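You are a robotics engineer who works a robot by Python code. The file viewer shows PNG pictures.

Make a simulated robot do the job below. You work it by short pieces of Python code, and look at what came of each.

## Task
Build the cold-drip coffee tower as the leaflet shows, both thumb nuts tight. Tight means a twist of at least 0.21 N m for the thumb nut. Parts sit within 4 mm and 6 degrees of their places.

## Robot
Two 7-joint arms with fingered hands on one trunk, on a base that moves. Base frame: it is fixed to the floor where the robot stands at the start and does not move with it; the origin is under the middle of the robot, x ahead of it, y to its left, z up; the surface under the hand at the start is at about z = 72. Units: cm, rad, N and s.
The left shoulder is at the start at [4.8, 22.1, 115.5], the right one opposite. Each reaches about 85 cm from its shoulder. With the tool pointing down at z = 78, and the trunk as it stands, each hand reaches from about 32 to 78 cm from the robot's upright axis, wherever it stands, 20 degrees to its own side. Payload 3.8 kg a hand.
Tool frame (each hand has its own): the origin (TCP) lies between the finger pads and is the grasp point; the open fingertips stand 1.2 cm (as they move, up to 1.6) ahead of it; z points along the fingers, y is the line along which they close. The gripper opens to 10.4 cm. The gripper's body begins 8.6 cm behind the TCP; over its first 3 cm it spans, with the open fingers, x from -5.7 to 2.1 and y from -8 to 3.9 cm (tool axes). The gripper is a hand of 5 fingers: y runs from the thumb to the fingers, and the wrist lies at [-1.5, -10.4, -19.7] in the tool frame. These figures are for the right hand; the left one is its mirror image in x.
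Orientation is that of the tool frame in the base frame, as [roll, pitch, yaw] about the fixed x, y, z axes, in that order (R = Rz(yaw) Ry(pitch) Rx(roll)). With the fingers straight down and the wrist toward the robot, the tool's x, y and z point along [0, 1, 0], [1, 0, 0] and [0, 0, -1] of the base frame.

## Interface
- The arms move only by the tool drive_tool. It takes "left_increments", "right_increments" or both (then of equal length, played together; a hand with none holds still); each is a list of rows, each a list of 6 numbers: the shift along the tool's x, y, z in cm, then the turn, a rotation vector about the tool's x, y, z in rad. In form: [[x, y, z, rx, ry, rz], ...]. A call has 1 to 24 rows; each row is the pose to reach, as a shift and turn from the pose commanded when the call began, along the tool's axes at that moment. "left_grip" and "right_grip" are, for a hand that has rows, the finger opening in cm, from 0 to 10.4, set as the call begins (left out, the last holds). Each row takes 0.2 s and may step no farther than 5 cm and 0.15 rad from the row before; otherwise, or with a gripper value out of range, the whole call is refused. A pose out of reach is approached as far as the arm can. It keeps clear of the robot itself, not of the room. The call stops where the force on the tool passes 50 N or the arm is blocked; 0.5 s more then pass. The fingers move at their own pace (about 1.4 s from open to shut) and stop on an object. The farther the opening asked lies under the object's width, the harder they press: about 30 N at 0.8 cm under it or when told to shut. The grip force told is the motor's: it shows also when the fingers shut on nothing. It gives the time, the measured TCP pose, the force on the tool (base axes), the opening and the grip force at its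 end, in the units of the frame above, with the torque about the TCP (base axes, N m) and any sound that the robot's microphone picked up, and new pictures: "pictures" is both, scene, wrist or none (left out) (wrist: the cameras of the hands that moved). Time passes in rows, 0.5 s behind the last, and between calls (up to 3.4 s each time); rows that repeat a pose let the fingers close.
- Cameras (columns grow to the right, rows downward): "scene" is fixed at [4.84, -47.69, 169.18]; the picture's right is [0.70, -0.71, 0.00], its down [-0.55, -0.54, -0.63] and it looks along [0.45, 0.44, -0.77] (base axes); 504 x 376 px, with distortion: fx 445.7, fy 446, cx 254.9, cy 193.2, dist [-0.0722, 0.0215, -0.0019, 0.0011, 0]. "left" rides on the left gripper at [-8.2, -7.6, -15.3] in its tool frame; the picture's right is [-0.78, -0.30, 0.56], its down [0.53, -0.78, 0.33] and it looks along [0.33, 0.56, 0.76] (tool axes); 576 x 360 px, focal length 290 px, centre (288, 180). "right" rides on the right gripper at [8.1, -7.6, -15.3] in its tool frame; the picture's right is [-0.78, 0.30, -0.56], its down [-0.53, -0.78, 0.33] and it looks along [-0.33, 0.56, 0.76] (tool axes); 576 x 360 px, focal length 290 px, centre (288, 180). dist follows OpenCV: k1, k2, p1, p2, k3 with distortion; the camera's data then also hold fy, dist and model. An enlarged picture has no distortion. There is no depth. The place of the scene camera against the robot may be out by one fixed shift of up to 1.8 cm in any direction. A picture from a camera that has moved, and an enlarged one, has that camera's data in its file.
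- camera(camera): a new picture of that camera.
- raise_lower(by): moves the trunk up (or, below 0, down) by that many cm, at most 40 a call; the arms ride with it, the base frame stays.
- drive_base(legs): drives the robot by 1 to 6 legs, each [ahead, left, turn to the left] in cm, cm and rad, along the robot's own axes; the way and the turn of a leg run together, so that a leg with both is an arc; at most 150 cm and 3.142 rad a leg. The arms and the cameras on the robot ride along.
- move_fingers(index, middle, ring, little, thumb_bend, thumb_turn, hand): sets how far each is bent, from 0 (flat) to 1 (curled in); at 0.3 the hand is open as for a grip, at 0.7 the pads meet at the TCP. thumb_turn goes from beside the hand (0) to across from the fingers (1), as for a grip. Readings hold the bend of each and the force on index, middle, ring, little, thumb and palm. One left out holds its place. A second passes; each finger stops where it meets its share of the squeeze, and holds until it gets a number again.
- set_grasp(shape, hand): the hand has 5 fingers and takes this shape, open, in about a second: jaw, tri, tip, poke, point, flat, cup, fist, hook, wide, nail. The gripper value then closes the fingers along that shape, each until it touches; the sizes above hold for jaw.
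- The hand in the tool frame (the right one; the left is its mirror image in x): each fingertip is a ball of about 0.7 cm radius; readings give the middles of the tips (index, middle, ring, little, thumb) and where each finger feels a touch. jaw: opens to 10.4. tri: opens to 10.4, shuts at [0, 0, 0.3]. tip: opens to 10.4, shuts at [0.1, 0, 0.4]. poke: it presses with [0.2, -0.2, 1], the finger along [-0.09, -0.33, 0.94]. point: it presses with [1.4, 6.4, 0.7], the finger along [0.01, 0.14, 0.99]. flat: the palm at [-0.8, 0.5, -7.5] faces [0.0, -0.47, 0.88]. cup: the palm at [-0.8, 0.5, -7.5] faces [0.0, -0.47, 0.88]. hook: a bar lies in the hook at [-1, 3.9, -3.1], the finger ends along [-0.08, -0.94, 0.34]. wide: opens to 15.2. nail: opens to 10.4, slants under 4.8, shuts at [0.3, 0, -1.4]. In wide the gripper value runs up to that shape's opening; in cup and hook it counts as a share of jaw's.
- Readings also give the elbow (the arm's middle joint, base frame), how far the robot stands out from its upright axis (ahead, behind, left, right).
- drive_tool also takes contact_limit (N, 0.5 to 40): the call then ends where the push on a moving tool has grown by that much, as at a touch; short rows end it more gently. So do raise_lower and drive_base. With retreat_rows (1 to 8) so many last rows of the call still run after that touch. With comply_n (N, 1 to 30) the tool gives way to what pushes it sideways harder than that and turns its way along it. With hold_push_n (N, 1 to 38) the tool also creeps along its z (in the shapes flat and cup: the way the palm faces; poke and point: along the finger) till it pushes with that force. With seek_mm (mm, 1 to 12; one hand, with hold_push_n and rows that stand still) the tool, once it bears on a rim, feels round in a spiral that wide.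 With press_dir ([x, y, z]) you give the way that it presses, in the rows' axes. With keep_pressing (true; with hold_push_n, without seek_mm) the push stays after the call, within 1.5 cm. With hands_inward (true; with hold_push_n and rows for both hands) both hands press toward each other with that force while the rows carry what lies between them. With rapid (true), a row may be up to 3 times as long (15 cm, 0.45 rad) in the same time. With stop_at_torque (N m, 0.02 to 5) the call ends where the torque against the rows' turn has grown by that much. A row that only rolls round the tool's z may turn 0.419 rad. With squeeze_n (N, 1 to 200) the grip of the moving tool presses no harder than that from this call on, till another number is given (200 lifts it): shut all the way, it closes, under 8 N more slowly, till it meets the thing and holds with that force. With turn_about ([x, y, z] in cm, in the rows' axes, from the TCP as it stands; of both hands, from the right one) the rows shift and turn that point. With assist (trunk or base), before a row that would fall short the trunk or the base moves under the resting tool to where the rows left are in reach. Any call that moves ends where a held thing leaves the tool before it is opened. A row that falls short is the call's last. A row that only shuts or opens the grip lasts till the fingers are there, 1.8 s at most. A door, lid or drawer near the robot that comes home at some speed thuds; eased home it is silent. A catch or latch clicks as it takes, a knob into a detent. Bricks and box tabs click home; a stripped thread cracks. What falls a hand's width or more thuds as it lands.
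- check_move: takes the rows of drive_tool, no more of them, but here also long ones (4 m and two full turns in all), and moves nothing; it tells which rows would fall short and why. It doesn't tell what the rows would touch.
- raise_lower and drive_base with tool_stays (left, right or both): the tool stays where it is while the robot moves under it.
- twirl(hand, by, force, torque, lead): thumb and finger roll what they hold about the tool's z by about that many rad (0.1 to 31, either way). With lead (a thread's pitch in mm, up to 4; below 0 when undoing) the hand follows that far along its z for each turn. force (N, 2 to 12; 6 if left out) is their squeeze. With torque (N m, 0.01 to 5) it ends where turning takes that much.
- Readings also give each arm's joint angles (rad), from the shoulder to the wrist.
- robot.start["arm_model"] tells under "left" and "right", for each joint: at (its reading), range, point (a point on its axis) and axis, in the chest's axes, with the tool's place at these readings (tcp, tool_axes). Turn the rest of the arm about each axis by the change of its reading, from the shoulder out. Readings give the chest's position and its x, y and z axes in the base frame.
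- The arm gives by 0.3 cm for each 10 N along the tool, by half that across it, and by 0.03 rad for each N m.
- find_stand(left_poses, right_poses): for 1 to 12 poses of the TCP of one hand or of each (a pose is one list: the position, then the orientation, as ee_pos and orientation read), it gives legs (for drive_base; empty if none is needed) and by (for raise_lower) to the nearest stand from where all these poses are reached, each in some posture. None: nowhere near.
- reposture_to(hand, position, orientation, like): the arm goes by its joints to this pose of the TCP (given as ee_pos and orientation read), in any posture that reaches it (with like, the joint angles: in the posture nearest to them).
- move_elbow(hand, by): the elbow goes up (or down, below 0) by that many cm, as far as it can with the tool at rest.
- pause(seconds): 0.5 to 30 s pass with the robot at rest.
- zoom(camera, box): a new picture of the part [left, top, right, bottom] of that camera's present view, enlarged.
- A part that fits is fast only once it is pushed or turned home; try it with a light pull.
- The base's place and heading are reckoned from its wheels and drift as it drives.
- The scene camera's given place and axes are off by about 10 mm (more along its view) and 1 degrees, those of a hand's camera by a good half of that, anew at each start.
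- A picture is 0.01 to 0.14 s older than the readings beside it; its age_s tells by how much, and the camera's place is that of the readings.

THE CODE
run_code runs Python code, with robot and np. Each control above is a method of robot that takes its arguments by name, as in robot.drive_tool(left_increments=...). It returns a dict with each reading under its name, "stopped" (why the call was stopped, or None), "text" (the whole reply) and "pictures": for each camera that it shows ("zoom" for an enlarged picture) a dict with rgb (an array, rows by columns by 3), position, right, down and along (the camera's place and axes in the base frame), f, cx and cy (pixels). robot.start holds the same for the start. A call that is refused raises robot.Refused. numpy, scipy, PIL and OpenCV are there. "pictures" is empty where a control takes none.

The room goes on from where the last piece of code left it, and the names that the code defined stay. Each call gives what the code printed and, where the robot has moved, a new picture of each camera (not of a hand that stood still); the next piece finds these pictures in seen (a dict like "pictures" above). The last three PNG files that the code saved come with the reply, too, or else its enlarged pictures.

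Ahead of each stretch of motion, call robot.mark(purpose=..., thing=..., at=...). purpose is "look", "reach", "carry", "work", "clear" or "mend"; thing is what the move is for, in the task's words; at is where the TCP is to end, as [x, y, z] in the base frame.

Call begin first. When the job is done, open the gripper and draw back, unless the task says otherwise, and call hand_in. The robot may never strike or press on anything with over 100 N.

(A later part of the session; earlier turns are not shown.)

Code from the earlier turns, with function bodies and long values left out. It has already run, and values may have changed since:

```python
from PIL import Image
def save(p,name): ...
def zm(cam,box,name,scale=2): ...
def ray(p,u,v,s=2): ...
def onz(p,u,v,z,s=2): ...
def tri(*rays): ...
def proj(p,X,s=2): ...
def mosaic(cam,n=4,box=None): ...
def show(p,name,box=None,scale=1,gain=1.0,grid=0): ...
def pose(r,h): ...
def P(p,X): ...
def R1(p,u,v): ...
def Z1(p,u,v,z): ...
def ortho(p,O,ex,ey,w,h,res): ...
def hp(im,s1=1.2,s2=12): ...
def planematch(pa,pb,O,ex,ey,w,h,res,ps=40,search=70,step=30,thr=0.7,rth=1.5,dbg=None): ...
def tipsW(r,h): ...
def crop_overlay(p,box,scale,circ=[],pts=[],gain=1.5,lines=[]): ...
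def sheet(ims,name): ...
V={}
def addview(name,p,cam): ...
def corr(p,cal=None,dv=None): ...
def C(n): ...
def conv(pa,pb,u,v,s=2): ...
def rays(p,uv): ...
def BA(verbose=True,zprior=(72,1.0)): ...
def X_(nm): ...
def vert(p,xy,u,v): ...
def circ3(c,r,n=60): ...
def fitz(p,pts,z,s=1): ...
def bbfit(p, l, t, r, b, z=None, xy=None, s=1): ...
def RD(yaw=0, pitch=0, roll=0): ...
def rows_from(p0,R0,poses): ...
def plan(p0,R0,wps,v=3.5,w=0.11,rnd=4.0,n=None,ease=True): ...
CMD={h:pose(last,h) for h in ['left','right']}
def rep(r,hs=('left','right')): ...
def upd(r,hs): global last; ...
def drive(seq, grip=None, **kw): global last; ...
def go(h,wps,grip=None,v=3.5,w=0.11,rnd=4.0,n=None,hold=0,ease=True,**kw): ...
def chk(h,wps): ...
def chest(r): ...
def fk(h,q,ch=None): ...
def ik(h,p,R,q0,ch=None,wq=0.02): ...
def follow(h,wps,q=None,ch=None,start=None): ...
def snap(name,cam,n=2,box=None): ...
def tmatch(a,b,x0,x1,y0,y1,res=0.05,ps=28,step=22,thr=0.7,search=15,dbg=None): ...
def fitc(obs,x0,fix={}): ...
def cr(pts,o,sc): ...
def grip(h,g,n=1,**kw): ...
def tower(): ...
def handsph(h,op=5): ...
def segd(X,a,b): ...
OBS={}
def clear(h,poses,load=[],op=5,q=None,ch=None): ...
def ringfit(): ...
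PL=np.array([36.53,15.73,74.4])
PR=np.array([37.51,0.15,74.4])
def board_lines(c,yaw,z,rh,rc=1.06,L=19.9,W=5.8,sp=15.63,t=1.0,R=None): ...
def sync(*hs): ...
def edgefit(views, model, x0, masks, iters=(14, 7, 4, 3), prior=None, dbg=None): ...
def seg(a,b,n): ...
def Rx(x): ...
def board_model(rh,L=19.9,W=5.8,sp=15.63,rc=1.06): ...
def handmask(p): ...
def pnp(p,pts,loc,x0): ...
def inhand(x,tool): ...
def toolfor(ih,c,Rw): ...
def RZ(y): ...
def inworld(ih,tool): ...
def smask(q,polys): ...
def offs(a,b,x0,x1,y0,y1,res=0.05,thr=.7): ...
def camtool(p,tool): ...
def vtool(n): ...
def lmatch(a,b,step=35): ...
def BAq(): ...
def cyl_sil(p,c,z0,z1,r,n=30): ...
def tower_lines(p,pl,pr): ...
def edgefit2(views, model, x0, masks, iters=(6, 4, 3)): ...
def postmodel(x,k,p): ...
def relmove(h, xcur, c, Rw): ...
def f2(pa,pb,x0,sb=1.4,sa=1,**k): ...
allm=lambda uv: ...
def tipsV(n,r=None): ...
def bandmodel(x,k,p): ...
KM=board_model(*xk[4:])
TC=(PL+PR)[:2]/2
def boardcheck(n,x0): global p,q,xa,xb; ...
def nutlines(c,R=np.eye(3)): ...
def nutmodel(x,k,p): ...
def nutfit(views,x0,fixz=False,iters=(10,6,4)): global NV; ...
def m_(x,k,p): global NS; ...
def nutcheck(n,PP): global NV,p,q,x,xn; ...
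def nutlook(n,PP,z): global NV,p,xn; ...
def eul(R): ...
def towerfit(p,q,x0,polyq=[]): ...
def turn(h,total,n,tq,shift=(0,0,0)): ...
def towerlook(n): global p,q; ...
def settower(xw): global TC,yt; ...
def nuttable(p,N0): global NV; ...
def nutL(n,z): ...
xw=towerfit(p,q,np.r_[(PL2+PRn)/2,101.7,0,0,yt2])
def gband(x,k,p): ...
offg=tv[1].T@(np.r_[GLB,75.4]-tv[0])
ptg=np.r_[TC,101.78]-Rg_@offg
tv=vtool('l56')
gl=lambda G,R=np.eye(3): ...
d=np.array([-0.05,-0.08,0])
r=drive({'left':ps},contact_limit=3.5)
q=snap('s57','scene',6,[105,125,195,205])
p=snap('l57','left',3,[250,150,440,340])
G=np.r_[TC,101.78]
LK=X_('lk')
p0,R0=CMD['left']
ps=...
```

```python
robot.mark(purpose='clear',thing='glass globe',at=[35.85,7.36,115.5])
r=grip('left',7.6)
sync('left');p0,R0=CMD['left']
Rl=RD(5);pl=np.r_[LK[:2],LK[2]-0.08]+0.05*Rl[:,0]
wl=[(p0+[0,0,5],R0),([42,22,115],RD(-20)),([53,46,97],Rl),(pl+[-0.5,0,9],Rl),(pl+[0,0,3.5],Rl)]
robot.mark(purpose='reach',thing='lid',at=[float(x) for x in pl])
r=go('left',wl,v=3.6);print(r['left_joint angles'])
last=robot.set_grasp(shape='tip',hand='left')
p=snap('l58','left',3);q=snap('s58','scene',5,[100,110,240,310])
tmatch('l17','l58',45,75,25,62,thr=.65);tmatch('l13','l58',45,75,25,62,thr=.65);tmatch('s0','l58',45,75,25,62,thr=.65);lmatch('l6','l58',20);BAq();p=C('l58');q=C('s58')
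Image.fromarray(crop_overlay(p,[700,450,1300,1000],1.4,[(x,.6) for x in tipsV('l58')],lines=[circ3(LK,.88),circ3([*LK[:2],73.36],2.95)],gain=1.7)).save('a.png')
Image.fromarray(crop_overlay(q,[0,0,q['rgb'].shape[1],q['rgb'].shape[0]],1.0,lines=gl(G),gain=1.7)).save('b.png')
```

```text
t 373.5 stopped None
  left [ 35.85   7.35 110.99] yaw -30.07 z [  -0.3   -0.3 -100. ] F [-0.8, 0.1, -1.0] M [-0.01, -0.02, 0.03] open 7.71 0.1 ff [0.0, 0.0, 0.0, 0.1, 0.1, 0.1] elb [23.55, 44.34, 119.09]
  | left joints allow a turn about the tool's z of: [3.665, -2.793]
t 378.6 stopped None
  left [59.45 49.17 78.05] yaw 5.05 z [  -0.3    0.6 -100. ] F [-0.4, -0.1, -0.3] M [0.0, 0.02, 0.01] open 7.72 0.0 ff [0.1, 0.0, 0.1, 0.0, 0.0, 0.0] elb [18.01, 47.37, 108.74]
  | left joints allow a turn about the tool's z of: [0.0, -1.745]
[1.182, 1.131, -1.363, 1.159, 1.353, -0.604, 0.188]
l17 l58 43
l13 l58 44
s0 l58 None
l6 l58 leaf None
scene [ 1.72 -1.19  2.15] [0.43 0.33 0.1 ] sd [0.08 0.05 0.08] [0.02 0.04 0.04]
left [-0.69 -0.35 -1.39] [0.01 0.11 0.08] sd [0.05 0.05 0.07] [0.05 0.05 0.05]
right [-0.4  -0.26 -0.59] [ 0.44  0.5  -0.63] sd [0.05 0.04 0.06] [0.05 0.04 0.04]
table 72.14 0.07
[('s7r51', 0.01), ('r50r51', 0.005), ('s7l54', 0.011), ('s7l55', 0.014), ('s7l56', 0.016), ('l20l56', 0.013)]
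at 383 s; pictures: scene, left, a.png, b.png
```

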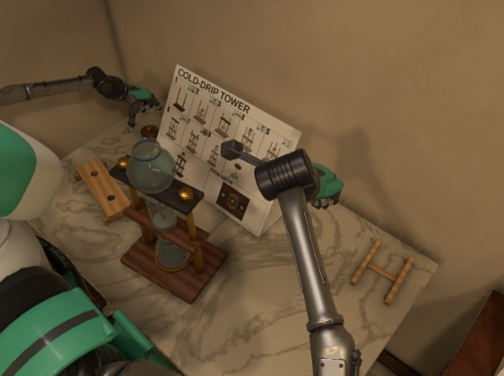

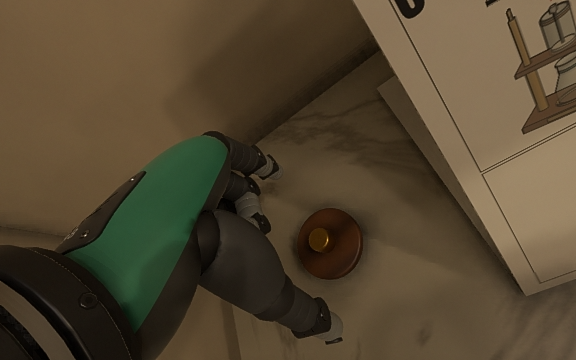

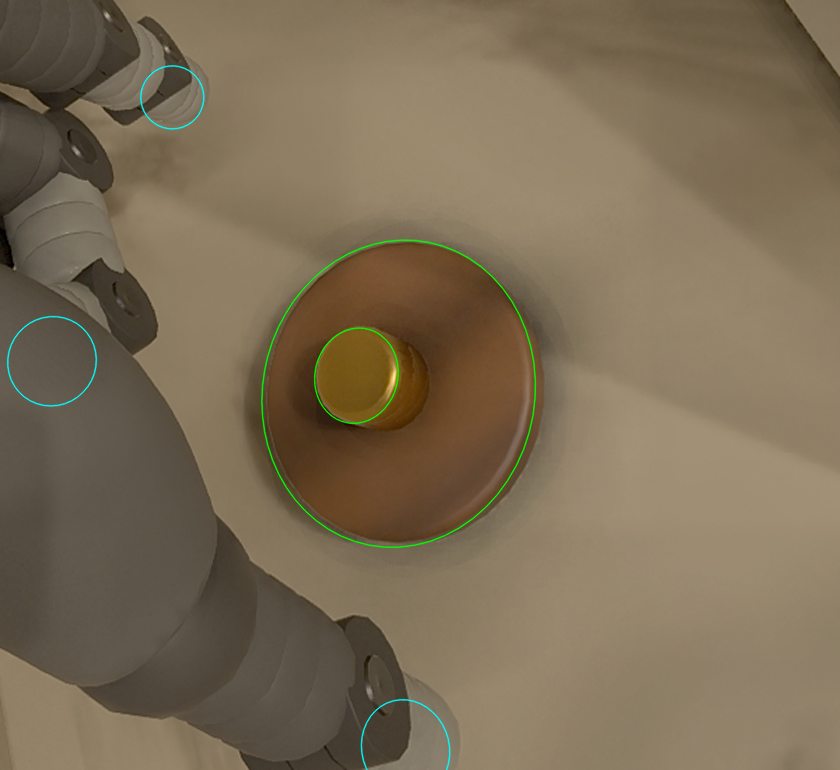

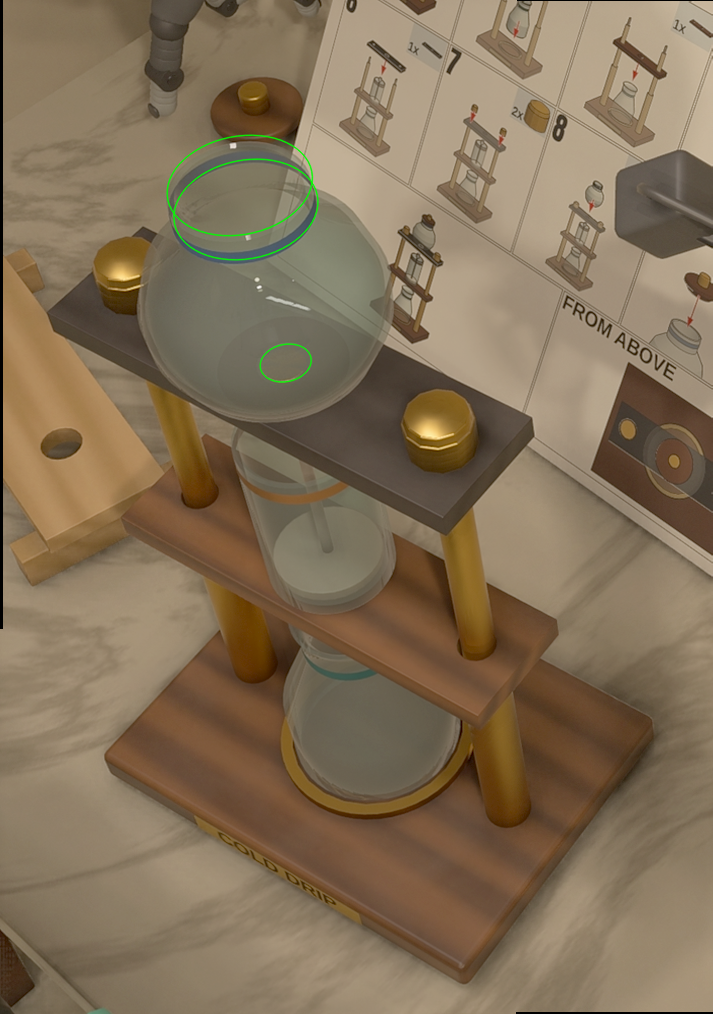

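```python
CMD['left']=vtool('l58');print(CMD['left'][0])
pl=np.r_[LK[:2],LK[2]-0.02]+0.08*Rl[:,0]
r=go('left',[(pl+[0,0,2],Rl),(pl,Rl)],grip=3.6,n=8,rnd=1)
p=snap('l59','left',3);tmatch('l58','l59',45,78,25,62,thr=.6);tmatch('l17','l59',45,75,25,62,thr=.6);BAq();p=C('l59');tv=vtool('l59');t=tipsV('l59')
print('knob top in tool',tv[1].T@(LK-tv[0]),last['left_fingertips'],last.get('left_touch'))
q=snap('s59','scene',6,[110,100,194,163])
sheet([crop_overlay(p,[740,520,1100,900],1.6,[(x,.6) for x in t],lines=[circ3(LK,.88)],gain=1.7),crop_overlay(q,[130,80,330,260],3,[(x,.6) for x in t],lines=[circ3(LK,.88)],gain=1.7)],'a.png')
```

```text
[59.38 49.1  78.14]
t 386.7 stopped None
  left [60.06 49.38 74.75] yaw 5.11 z [   0.3   -0.4 -100. ] F [0.1, 0.0, 0.6] M [0.01, -0.01, 0.02] open 3.42 0.0 ff [0.1, 0.1, 0.1, 0.1, 0.0, 0.1] elb [19.41, 45.99, 107.71]
  | left joints allow a turn about the tool's z of: [0.0, 0.0]
l58 l59 59
l17 l59 44
scene [ 1.72 -1.19  2.15] [0.43 0.33 0.09] sd [0.08 0.05 0.08] [0.02 0.04 0.04]
left [-0.69 -0.36 -1.39] [-0.    0.11  0.07] sd [0.05 0.05 0.07] [0.05 0.05 0.05]
right [-0.4  -0.26 -0.59] [ 0.44  0.49 -0.63] sd [0.04 0.04 0.06] [0.05 0.04 0.04]
table 72.14 0.07
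[('s7r51', 0.01), ('r50r51', 0.005), ('s7l54', 0.011), ('s7l55', 0.014), ('s7l56', 0.016), ('l20l56', 0.013)]
knob top in tool [-0.19 -0.02  0.07] [[-0.01, 2.41, 0.39], [0.84, -0.46, -4.68], [2.54, -0.65, -5.45], [3.56, -0.75, -6.3], [-0.01, -2.61, 0.28]] None
at 387 s; pictures: scene, left, a.png
```

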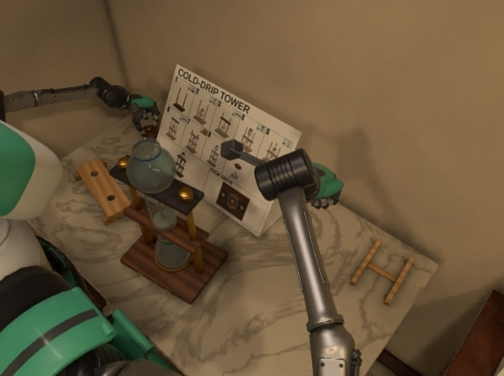

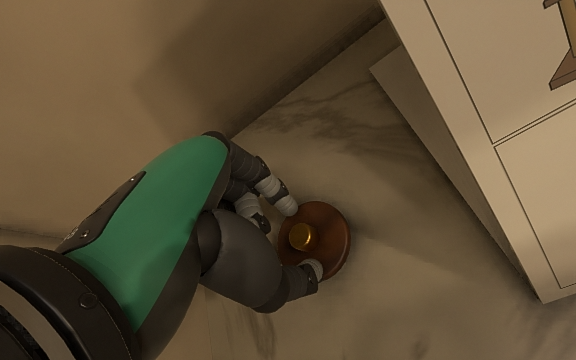

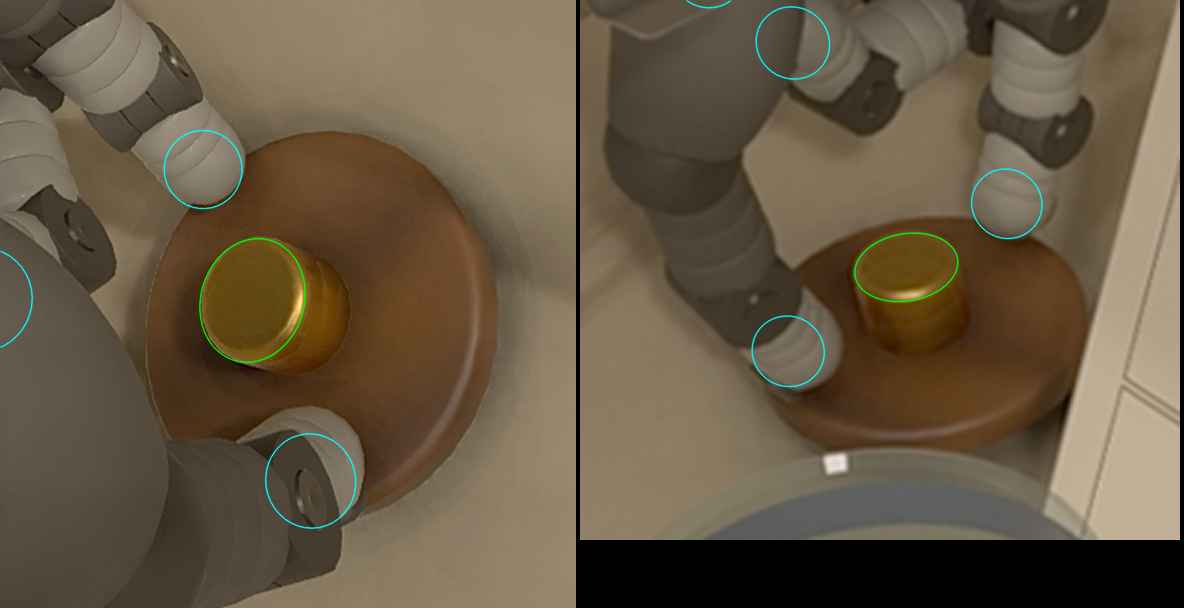

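```python
sync('left');p0,R0=CMD['left']
r=drive({'left':[(p0-0.1*R0[:,0]-[0,0,0.2],R0)]*7},{'left':0.5},squeeze_n=8)
print(r['left_fingertips'],r.get('left_touch'))
p=snap('l60','left',3);tmatch('l59','l60',45,78,25,62,thr=.6);BAq();p=C('l60');tv=vtool('l60')
def lidmodel(x,k,p):
    R=Rx(x);c=x[:3];d=R.T@(p['position']-c);a0=np.arctan2(d[1],d[0])
    arc=lambda z,r_,a,b,n:np.stack([r_*np.cos(a0+np.linspace(a,b,n)),r_*np.sin(a0+np.linspace(a,b,n)),np.full(n,z)],1)
    return [c+l@R.T for l in (arc(LS[0],LS[1],-1.3,1.3,40),arc(LS[2],LS[3],1.9,4.4,40),arc(-0.05,0.88,2.0,4.3,20),arc(LS[4],0.88,-1.1,1.1,20))]
LS=[-1.75,2.95,-1.4,2.9,-1.3]
Image.fromarray(crop_overlay(p,[740,520,1100,900],1.8,lines=lidmodel(np.r_[LK,0,0,0],0,p),gain=1.7)).save('a.png')
offl=tv[1].T@(LK-tv[0]);print(offl)
```

```text
t 388.6 stopped None
  left [60.17 49.26 74.59] yaw 5.11 z [   0.3   -0.4 -100. ] F [0.3, 1.0, -0.5] M [-0.02, -0.04, 0.01] open 1.6 8.2 ff [7.0, 0.0, 0.0, 0.0, 6.4, 0.0] elb [19.56, 45.83, 107.43]
  | left joints allow a turn about the tool's z of: [0.0, 0.0]
[[-0.14, 1.11, 0.34], [0.79, -0.3, -5.79], [2.55, -0.66, -6.4], [3.6, -0.65, -6.91], [0.01, -1.72, 0.13]] [[-0.2, 0.75, 0.35], None, None, None, [-0.07, -1.12, 0.28]]
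l59 l60 83
scene [ 1.71 -1.19  2.15] [0.43 0.34 0.1 ] sd [0.08 0.05 0.08] [0.02 0.04 0.04]
left [-0.71 -0.35 -1.39] [0.   0.11 0.08] sd [0.05 0.04 0.07] [0.05 0.05 0.05]
right [-0.4  -0.26 -0.59] [ 0.43  0.5  -0.62] sd [0.04 0.04 0.06] [0.05 0.04 0.04]
table 72.13 0.07
[('s7r51', 0.01), ('r50r51', 0.005), ('s7l54', 0.011), ('s7l55', 0.014), ('s7l56', 0.016), ('l20l56', 0.013)]
[-0.11 -0.1  -0.07]
at 389 s; pictures: scene, left, a.png
```

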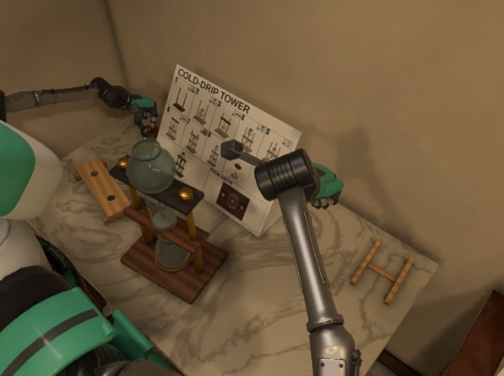

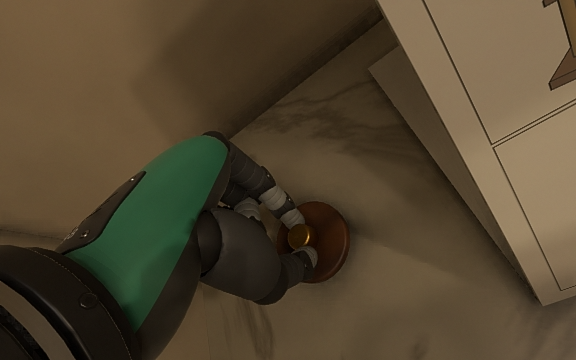

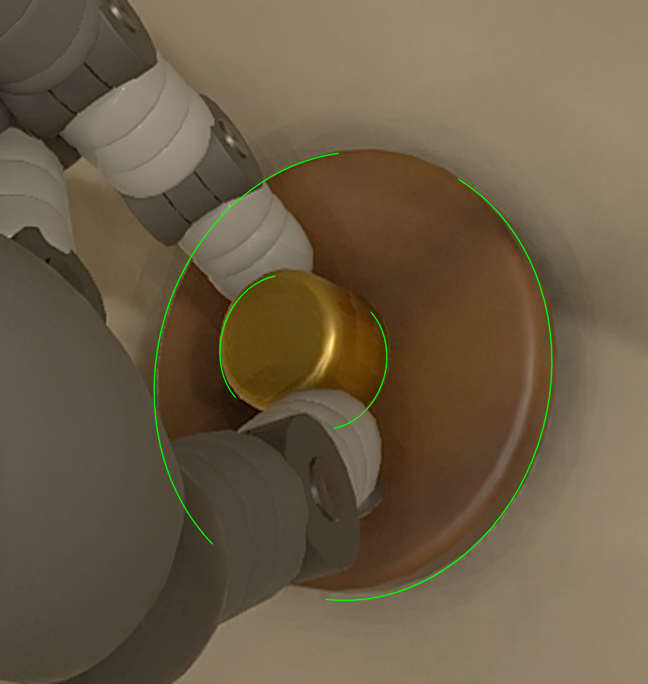

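```python
vs=[C('s58')]
xg=edgefit2(vs,lambda x,k,p:gband([x[0],x[1],101.78+8.54,2.61,0.57],k,p),[*TC],[None],iters=(5,3));print(xg,TC)
GT=(xg+TC)/2
CMD['left']=vtool('l60');p0,R0=CMD['left'];Rq=RD(-30)
ptl=np.r_[GT,115.1]-Rq@offl
wl=[(p0+[-0.3,0,6],R0),([52,44,101],R0),([42,22,117],RD(-22)),(ptl+[0.5,1.5,1.8],Rq),(ptl,Rq)]
ps=plan(p0,R0,wl,v=3.4);print(len(ps));rr=chk('left',ps[1::2]+[ps[-1],(ptl-[0,0,2],Rq)]);clear('left',ps,op=1.8,load=[[2*np.cos(a),2*np.sin(a),1.7,1] for a in np.arange(8)*np.pi/4])
if 'every row is in reach' in rr['text']:
    robot.mark(purpose='carry',thing='lid',at=[float(ptl[0]),float(ptl[1]),float(ptl[2]-1.8)])
    r=drive({'left':ps});print(r['left_fingertips'],r['left_joint angles'])
    p=snap('l61','left',3);q=snap('s61','scene',6,[105,105,189,180])
    tmatch('s7','l61',20,80,-40,10,thr=.65);tmatch('l56','l61',20,80,-40,10,thr=.65);lmatch('s7','l61',30);BAq();p=C('l61');q=C('s61')
    tv=vtool('l61');xl=np.r_[tv[0]+tv[1]@offl,0,0,0];print(xl)
    G=np.r_[GT,101.75]
    sheet([crop_overlay(p,[780,540,1200,920],1.5,lines=lidmodel(xl,0,p)+gl(G)[:2],gain=1.7),crop_overlay(q,[100,60,420,400],2,lines=lidmodel(xl,0,q)+gl(G)[:2],gain=1.7)],'a.png')
```

```text
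n [98] med [0.11] sd [0.01 0.01]
[35.74  7.34] [35.89  7.42]
24
every row is in reach
left fingertips at the last pose, as now bent (base frame): [[37.4, 6.7, 112.6], [36.7, 8.2, 118.7], [37.2, 9.9, 119.4], [37.7, 10.8, 119.9], [35.0, 8.2, 112.8]]
{'PL': (10.8, 23, 21), 'PR': (10.8, 23, 17), 'wall': (11.7, 0, 3), 'ikerr': (-0.0, 23, 0), 'leaf': (6.0, 4, 18), 'cyl': (15.2, 23, 19), 'br0': (24.0, 23, 19), 'br1': (24.0, 23, 21), 'br2': (24.0, 23, 15), 'bk0': (10.4, 23, 19), 'bk1': (10.4, 23, 21), 'bk2': (10.4, 23, 15), 'nutL': (9.6, 23, 21), 'globe': (0.2, 23, 19)} qmin [ 1.17  0.91 -1.4   1.08  1.3  -1.6   0.13] qmax [ 1.88  1.52 -0.98  2.3   1.65 -0.54  0.9 ]
t 393.9 stopped None
  left [ 36.65   7.33 114.94] yaw -29.72 z [   0.3   -0.  -100. ] F [-0.5, 0.0, -1.5] M [-0.02, 0.01, -0.04] open 1.59 7.8 ff [5.8, 0.0, 0.0, 0.0, 6.0, 0.1] elb [24.25, 43.16, 120.95]
  | left joints allow a turn about the tool's z of: [3.491, -2.793]
[[-0.14, 1.11, 0.34], [0.83, -0.24, -5.91], [2.5, -0.43, -6.6], [3.67, -0.56, -7.14], [0.01, -1.72, 0.13]] [1.892, 0.902, -1.068, 2.283, 1.587, -1.574, 0.894]
s7 l61 445
l56 l61 804
s7 l61 leaf 60
scene [ 1.71 -1.18  2.16] [0.44 0.34 0.1 ] sd [0.08 0.05 0.08] [0.02 0.04 0.04]
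left [-0.72 -0.35 -1.4 ] [0.01 0.11 0.08] sd [0.05 0.04 0.07] [0.05 0.05 0.05]
right [-0.4  -0.26 -0.59] [ 0.44  0.5  -0.62] sd [0.04 0.04 0.06] [0.04 0.04 0.04]
table 72.14 0.07
[('r50r51', 0.005), ('s7l54', 0.011), ('s7l55', 0.014), ('s7l56', 0.016), ('l20l56', 0.013), ('s7l61', 0.014)]
[ 36.29   7.38 115.03   0.     0.     0.  ]
at 394 s; pictures: scene, left, a.png
```

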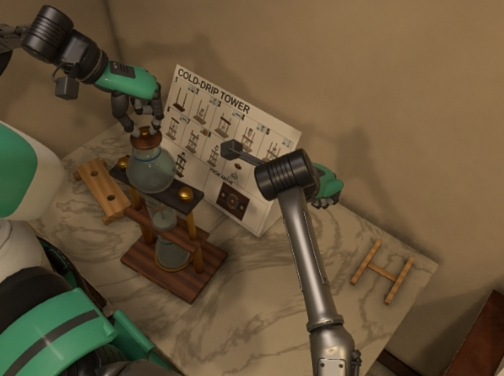

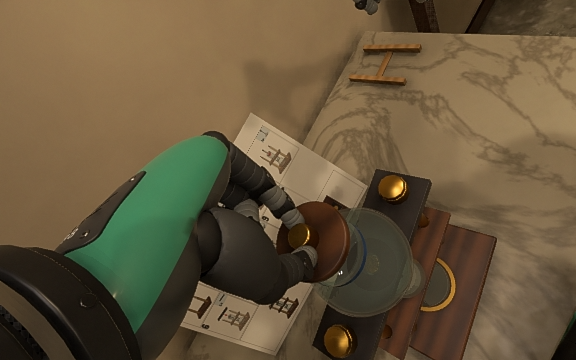

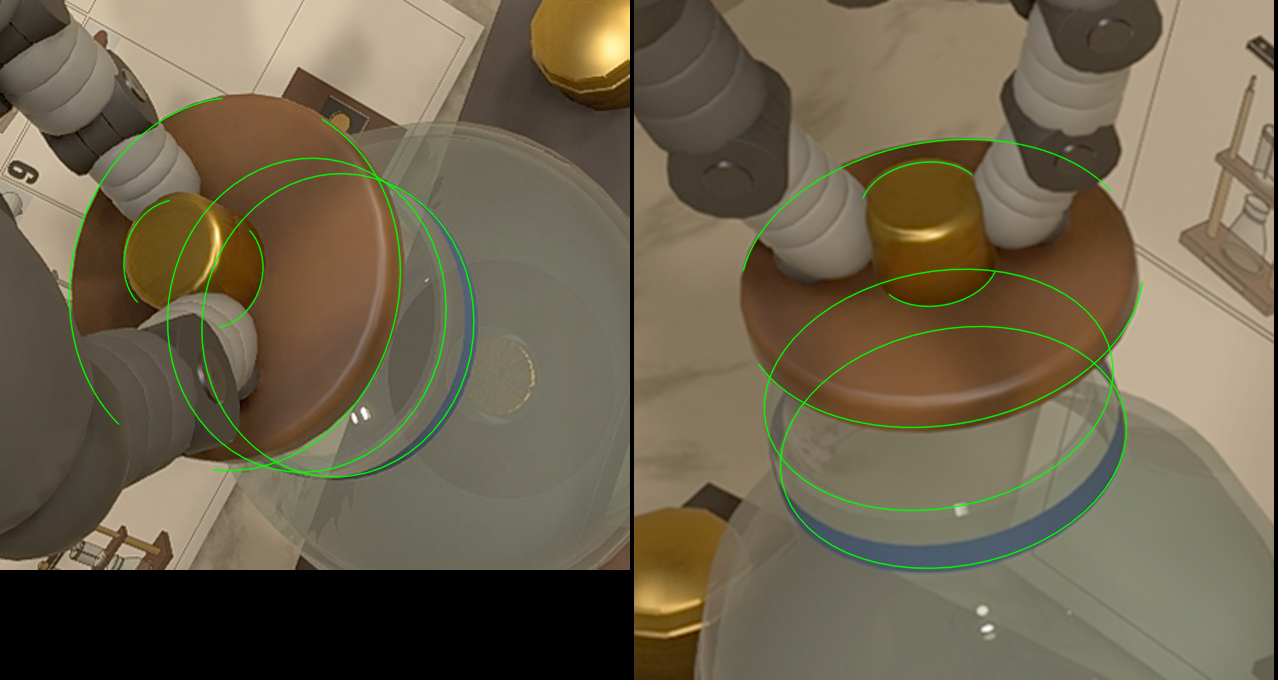

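```python
xg=edgefit2([p,q],lambda x,k,p:gband([x[0],x[1],x[2],2.61,0.57],k,p),[*GT,110.3],[None,None],iters=(5,3,3));print(xg)
def lidm2(x,k,p): return lidmodel(np.r_[x[:3],0,0,0],k,p)[:1]+lidmodel(np.r_[x[:3],0,0,0],k,p)[2:]
xl2=edgefit2([p,q],lidm2,xl[:3],[None,None],iters=(4,3));print(xl2)
sync('left');p0,R0=CMD['left'];d=np.r_[xg[:2]-xl2[:2],0];print(d)
r=drive({'left':[(p0+d*u-[0,0,z],R0) for u,z in [(.6,.1),(1,.35),(1,.55)]]},contact_limit=3)
q=snap('s62','scene',6,[105,105,189,180]);p=snap('l62','left',3,[250,170,442,310])
G=np.r_[xg[:2],xg[2]-8.58];xl=np.r_[xg[:2],xl2[2]-0.55,0,0,0]
xl3=edgefit2([p,q],lidm2,xl[:3],[None,None],iters=(6,4,3));print(xl3,xg)
sheet([crop_overlay(p,[0,0,480,400],1.3,lines=lidmodel(xl,0,p)+gl(G)[1:2],gain=1.7),crop_overlay(q,[100,60,420,400],2,lines=lidmodel(xl,0,q)+gl(G)[1:2],gain=1.7)],'a.png')
```

```text
n [98, 98] med [0.01, 0.0] sd [0.   0.01 0.01]
[ 35.76   7.38 110.28]
n [70, 76] med [0.29, 1.13] sd [0.01 0.01 0.02]
[ 36.24   7.27 115.14]
[-0.48  0.11  0.  ]
t 394.8 stopped None
  left [ 35.93   7.51 114.43] yaw -29.72 z [   0.3   -0.  -100. ] F [0.1, -0.3, -1.4] M [0.01, 0.02, 0.0] open 1.59 8.2 ff [5.8, 0.0, 0.0, 0.0, 5.8, 0.0] elb [23.9, 43.41, 120.75]
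  | left joints allow a turn about the tool's z of: [3.491, -2.793]
n [68, 74] med [0.47, 1.07] sd [0.01 0.01 0.02]
[ 35.67   7.41 114.5 ] [ 35.76   7.38 110.28]
at 395 s; pictures: scene, left, a.png
```

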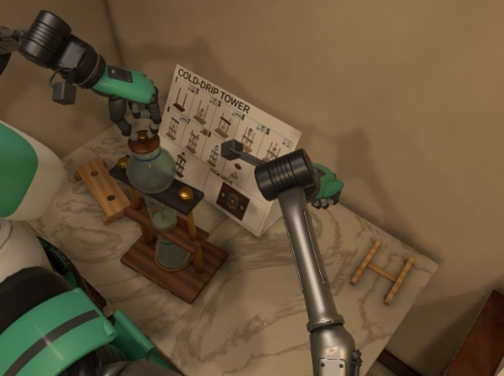

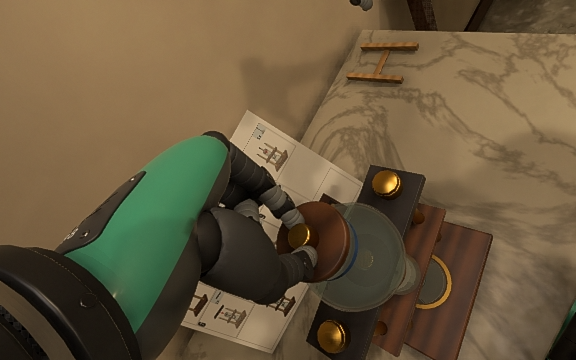

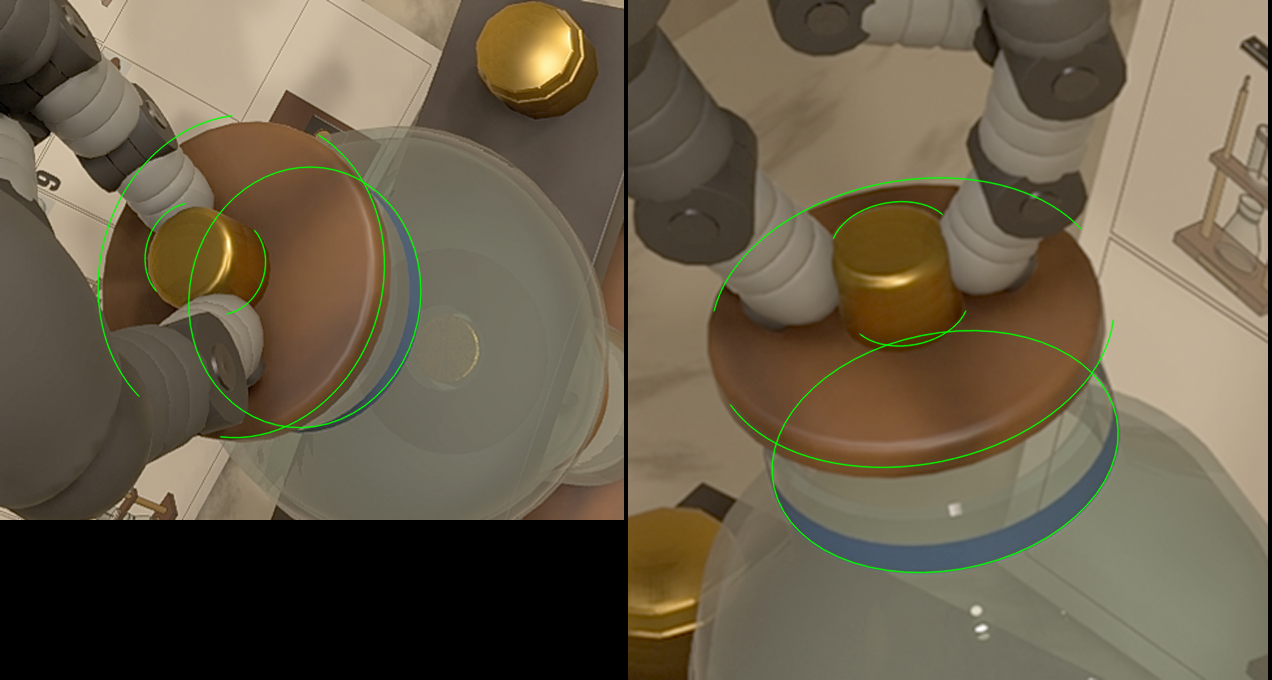

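```python
sync('left');p0,R0=CMD['left'];d=np.array([0.06,-0.02,0])
r=drive({'left':[(p0+d-[0,0,z],R0) for z in [.2,.45,.7,.95,1.2,1.45,1.65,1.85]]},contact_limit=2.5);print(pose(r,'left')[0]-p0,r['left_fingertips'])
q=snap('s63','scene',6,[105,105,189,180]);p=snap('l63','left',3,[250,170,442,310])
xl=np.r_[xg[:2],113.3,0,0,0]
sheet([crop_overlay(p,[0,0,480,400],1.3,gain=1.7),crop_overlay(q,[100,60,420,400],2,lines=lidmodel(xl,0,q)+gl(G)[1:2],gain=1.7)],'a.png')
```

```text
t 396.9 stopped stopped in row 8 (left hand): the force on the tool changed by as much as was asked; the commanded pose now lies on the row's line, as far along as the tool got
  left [ 36.12   7.51 113.03] yaw -29.72 z [   0.3   -0.  -100. ] F [0.6, 0.0, -0.4] M [-0.02, -0.01, -0.02] open 1.6 7.7 ff [6.2, 0.1, 0.0, 0.1, 6.0, 0.0] elb [23.86, 43.7, 119.86]
  | left joints allow a turn about the tool's z of: [3.491, -2.793]
  | stopped in row 8 (left hand): the force on the tool changed by as much as was asked; the commanded pose now lies on the row's line, as far along as the tool got
[ 0.19  0.   -1.4 ] [[-0.14, 1.11, 0.34], [0.83, -0.24, -5.91], [2.5, -0.43, -6.6], [3.67, -0.56, -7.14], [0.01, -1.72, 0.13]]
at 397 s; pictures: scene, left, a.png
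```

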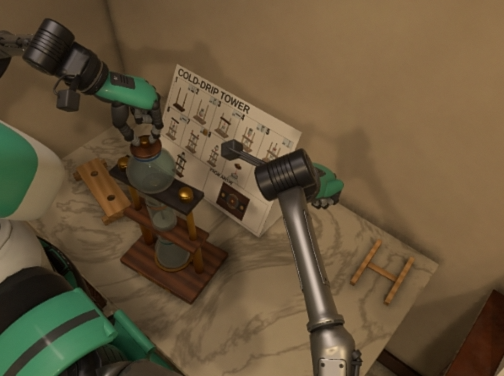

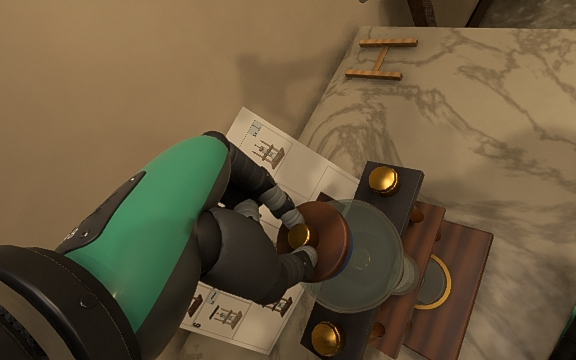

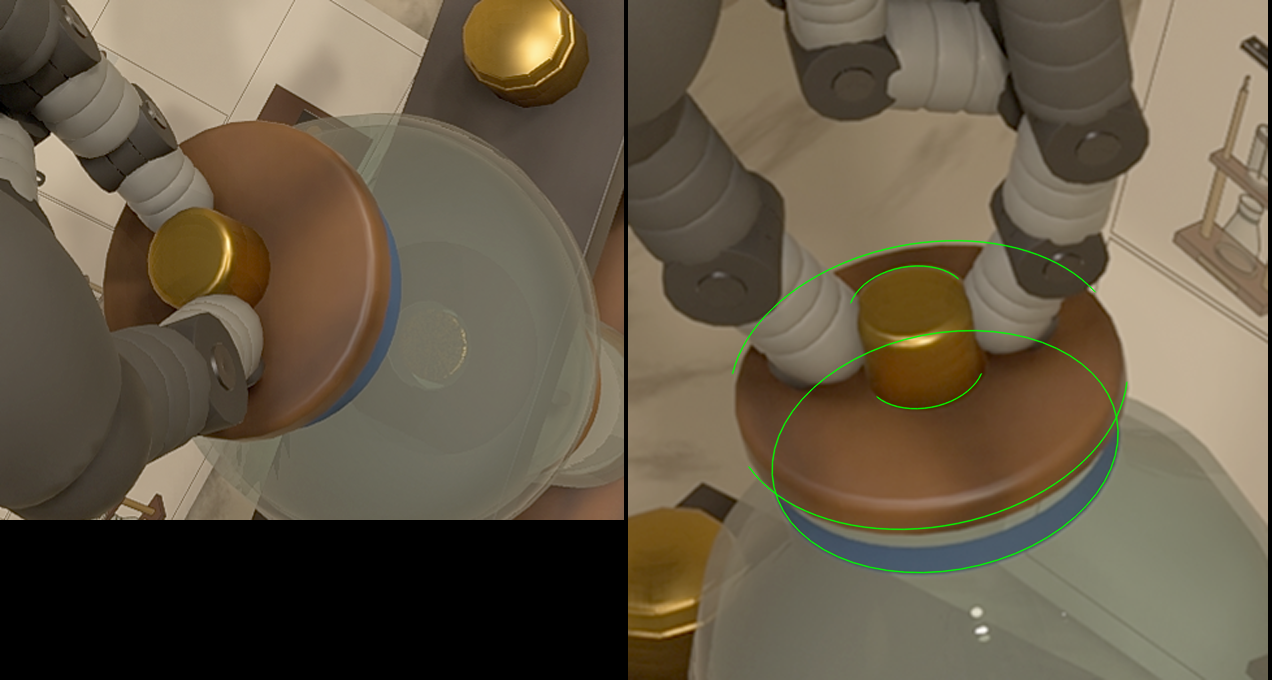

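```python
sync('left','right');p0,R0=CMD['left']
wl=[(p0+[0,0,4.5],R0),([39,20,117],RD(-38)),([41,31,110],RD(-45))]
ps=plan(p0,R0,wl,v=3.0);rr=chk('left',ps);clear('left',ps,op=10.4)
if 'every row is in reach' in rr['text']:
    robot.mark(purpose='clear',thing='lid',at=[41,31,110])
    r=grip('left',4.0)
    sync('left','right')
    r=drive({'left':ps,'right':[CMD['right']]},{'left':10.4,'right':10.4})
    p=snap('l64','left',4,[330,0,576,260]);snap('l64w','left',2);q=snap('s64','scene',6,[100,115,240,310])
    show(q,'a.png',gain=1.7);show(p,'b.png',gain=1.7)
```

```text
every row is in reach
left fingertips at the last pose, as now bent (base frame): [[41.6, 30.1, 109.7], [41.4, 31.7, 116.0], [42.4, 33.0, 116.6], [43.2, 34.0, 117.1], [39.7, 32.1, 109.9]]
{'PL': (11.3, 0, 6), 'PR': (11.3, 0, 7), 'wall': (27.4, 12, 11), 'ikerr': (-0.0, 12, 0), 'leaf': (23.1, 12, 9), 'cyl': (16.5, 0, 6), 'br0': (24.7, 0, 6), 'br1': (24.9, 0, 6), 'br2': (23.9, 12, 7), 'bk0': (11.1, 0, 6), 'bk1': (11.7, 0, 6), 'bk2': (11.3, 0, 7), 'nutL': (10.0, 0, 6), 'globe': (2.7, 0, 6)} qmin [ 1.6   0.9  -1.07  2.05  1.57 -1.6  -0.27] qmax [ 1.91  1.59 -0.94  2.32  1.96 -1.33  0.91]
t 398.9 stopped None
  left [ 35.99   7.34 113.07] yaw -29.72 z [   0.3   -0.  -100. ] F [1.2, -0.3, -0.6] M [0.02, -0.05, 0.01] open 4.09 0.0 ff [0.0, 0.1, 0.0, 0.0, 0.1, 0.0] elb [23.86, 43.7, 119.86]
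  | left joints allow a turn about the tool's z of: [3.491, -2.793]
t 401.8 stopped None
  left [ 40.97  31.15 110.06] yaw -44.85 z [  -0.5   -0.6 -100. ] F [-0.4, -0.1, -0.4] M [0.02, -0.01, 0.01] open 9.91 0.1 ff [0.0, 0.0, 0.0, 0.0, 0.1, 0.0] elb [6.58, 51.66, 117.14]
  right [ 48.08 -20.1  106.09] yaw 10.10 z [  -0.1    0.3 -100. ] F [0.2, 0.3, 0.4] M [-0.01, -0.02, 0.01] open 9.76 0.0 ff [0.1, 0.0, 0.0, 0.0, 0.0, 0.1] elb [17.45, -48.22, 119.49]
  | left joints allow a turn about the tool's z of: [1.396, -1.571]
  | right joints allow a turn about the tool's z of: [5.585, -0.349]
at 405 s; pictures: scene, right, left, a.png, b.png
```

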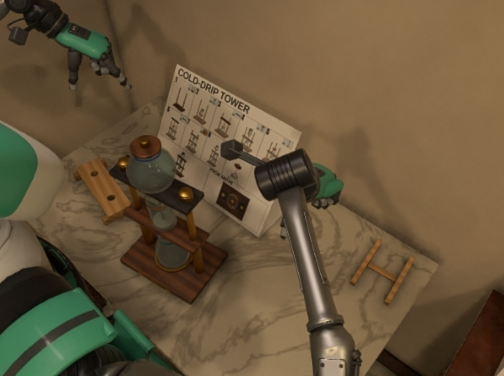

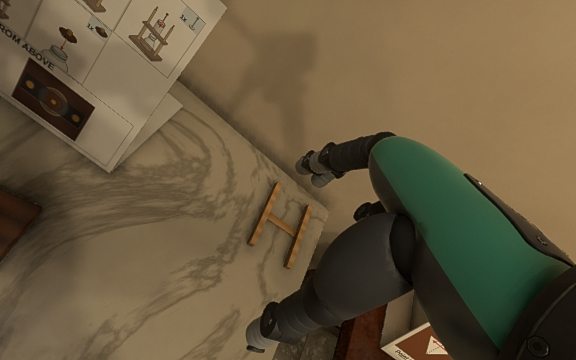

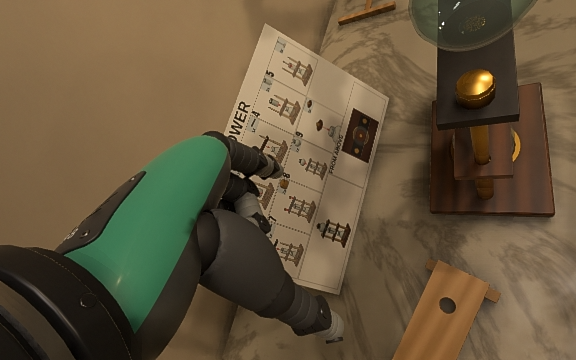

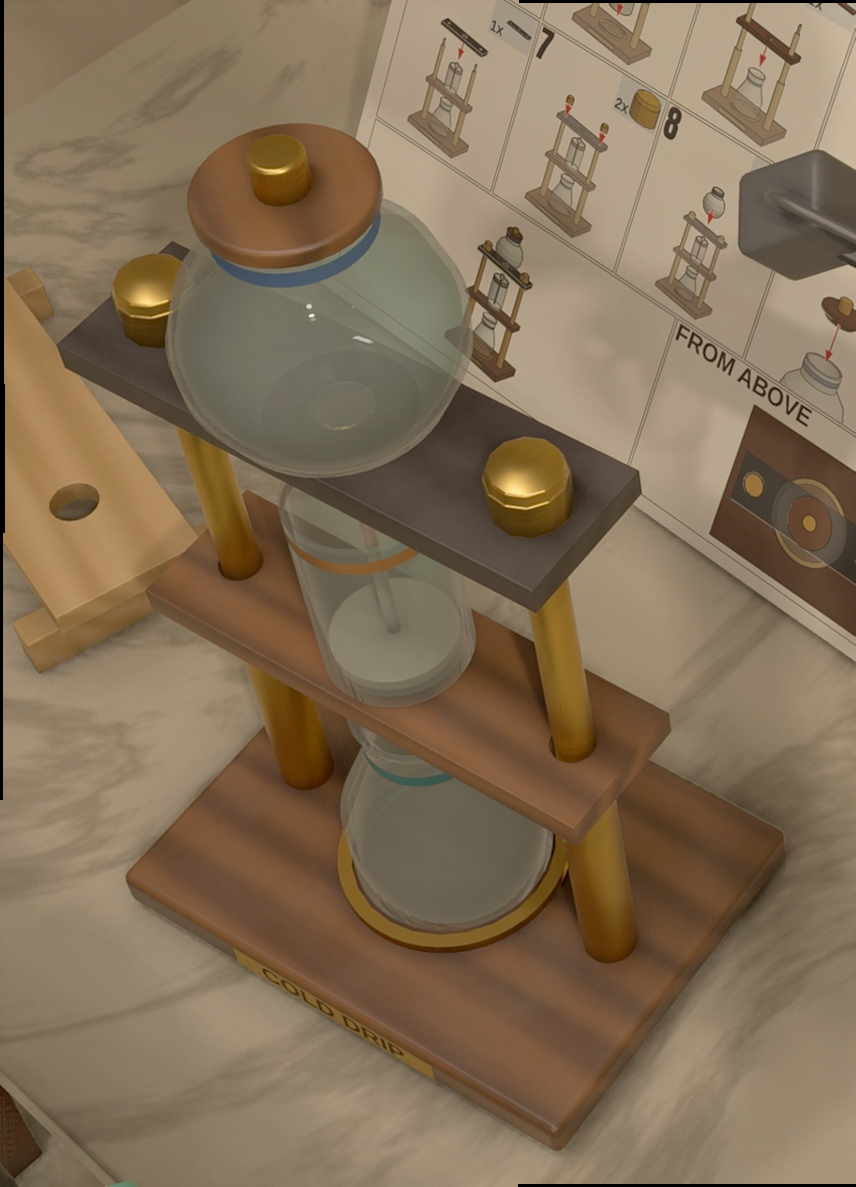

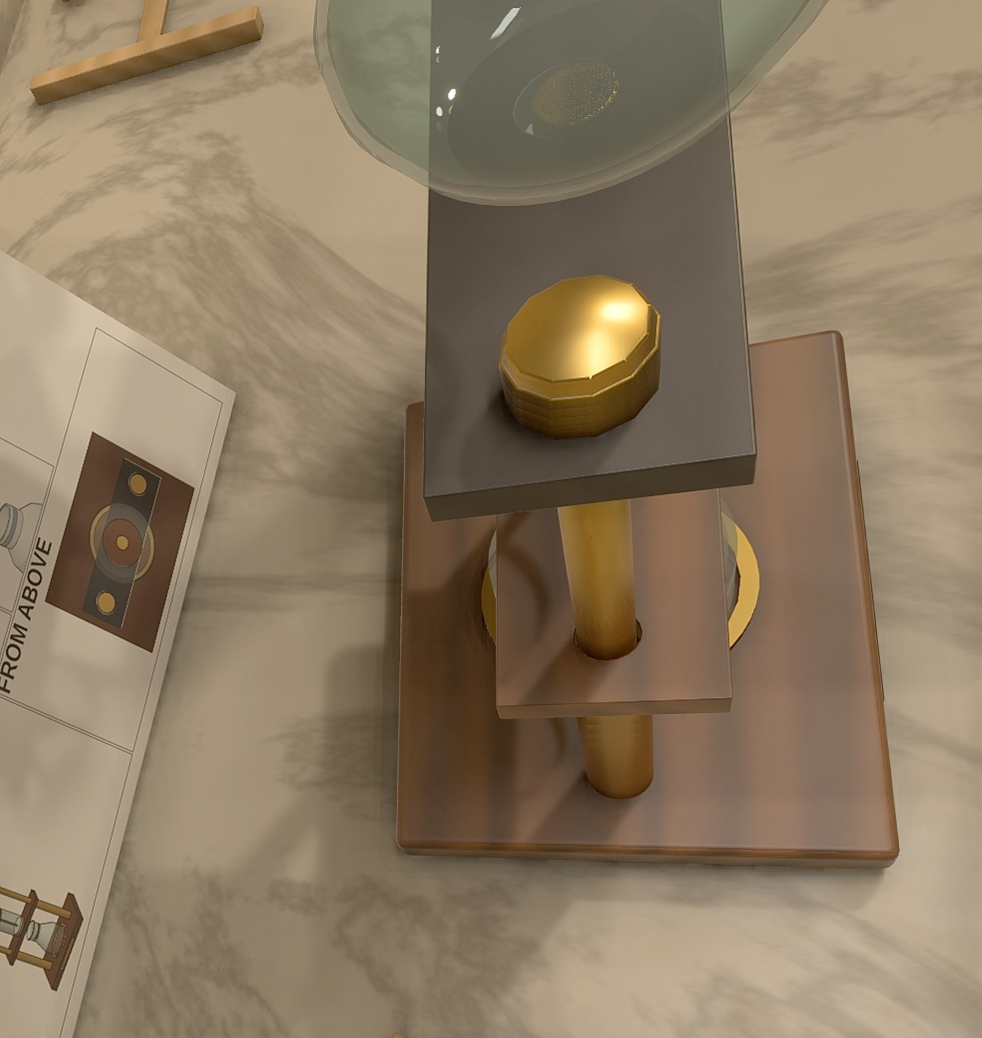

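```python
q=C('s64')
def pm(x,k,p):
    L=[]
    for c in (x[0:2],x[2:4]): L+=cyl_sil(p,c,75,81,1.08)+cyl_sil(p,c,89,95,.74)
    return L
tmatch('s0','l64w',20,70,-10,50,thr=.65);lmatch('s7','l64w',30);V['l64']['same']='l64w';BAq();q=C('s64');p=C('l64')
xp=edgefit2([q,p],lambda x,k,p:pm(x,k,p) if k==0 else cyl_sil(p,x[:2],89,95,.74)+cyl_sil(p,x[:2],75,79,1.08),[*PL[:2],*PR[:2]],[None,None],iters=(6,4,3));AX=(xp[:2]+xp[2:])/2;print(xp,AX)
def arcm(z,r_,a=1.0,dz=None):
    def m(x,k,p):
        d=p['position'][:2]-x[:2];th=np.arctan2(d[1],d[0])+np.linspace(-a,a,50)
        return [np.stack([x[0]+r_*np.cos(th),x[1]+r_*np.sin(th),0*th+zz],1) for zz in ([z] if dz is None else [z,z+dz])]
    return m
L=[]
for nm,m in [('ring',arcm(74.8,4.15,1.1)),('carafe band',arcm(82.75,2.42,.7)),('cyl band',arcm(96.25,2.82,.8,.56)),('filter disc',arcm(89.2,2.39,1.4)),('globe band',arcm(110.28,2.61,.9)),('lid',arcm(111.45,2.93,1.2))]:
    x=edgefit2([q],m,AX,[None],iters=(7,4,3));print(nm,np.round((x-AX)*10,1),'mm');L+=m(x,0,q)
for nm,c,u in [('nutR',xp[2:],(527,467)),('nutL',xp[:2],(152,280))]: print(nm,vert(q,c,*u))
print(tri(R1(q,152,280),R1(p,582,328)))
Image.fromarray(crop_overlay(q,[100,100,700,1000],1.2,lines=L,gain=1.7)).save('a.png')
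```

```text
s0 l64w 162
s7 l64w leaf 220
scene [ 1.7  -1.18  2.16] [0.44 0.34 0.1 ] sd [0.07 0.05 0.08] [0.02 0.03 0.04]
left [-0.72 -0.35 -1.4 ] [0.02 0.11 0.07] sd [0.05 0.04 0.07] [0.05 0.05 0.05]
right [-0.4  -0.26 -0.59] [ 0.44  0.5  -0.62] sd [0.04 0.04 0.06] [0.04 0.04 0.04]
table 72.14 0.07
[('s7l54', 0.011), ('s7l55', 0.014), ('s7l56', 0.016), ('l20l56', 0.013), ('s7l61', 0.014), ('s7l64w', 0.008)]
n [228, 115] med [0.5, 0.34] sd [0.   0.01 0.16 0.26]
[34.03 14.92 36.9  -1.19] [35.47  6.87]
n [39] med [0.61] sd [0.04 0.02]
ring [ 0.3 -0.6] mm
n [10] med [0.36] sd [0.03 0.03]
carafe band [ 0.2 -0.1] mm
n [45] med [0.72] sd [0.03 0.04]
cyl band [2.2 1.5] mm
n [42] med [0.48] sd [0.02 0.01]
filter disc [-0.4 -2.6] mm
n [12] med [0.36] sd [0.08 0.05]
globe band [ 1.7 -0.2] mm
n [26] med [1.1] sd [0.03 0.03]
lid [-0.3 -2.3] mm
nutR (array([ 36.93,  -1.21, 104.89]), [0.03, 0.03])
nutL (array([ 34.05,  14.91, 103.66]), [0.02, 0.02])
(array([ 34.  ,  14.89, 103.66]), [0.07, 0.07])
at 405 s; pictures: a.png
```

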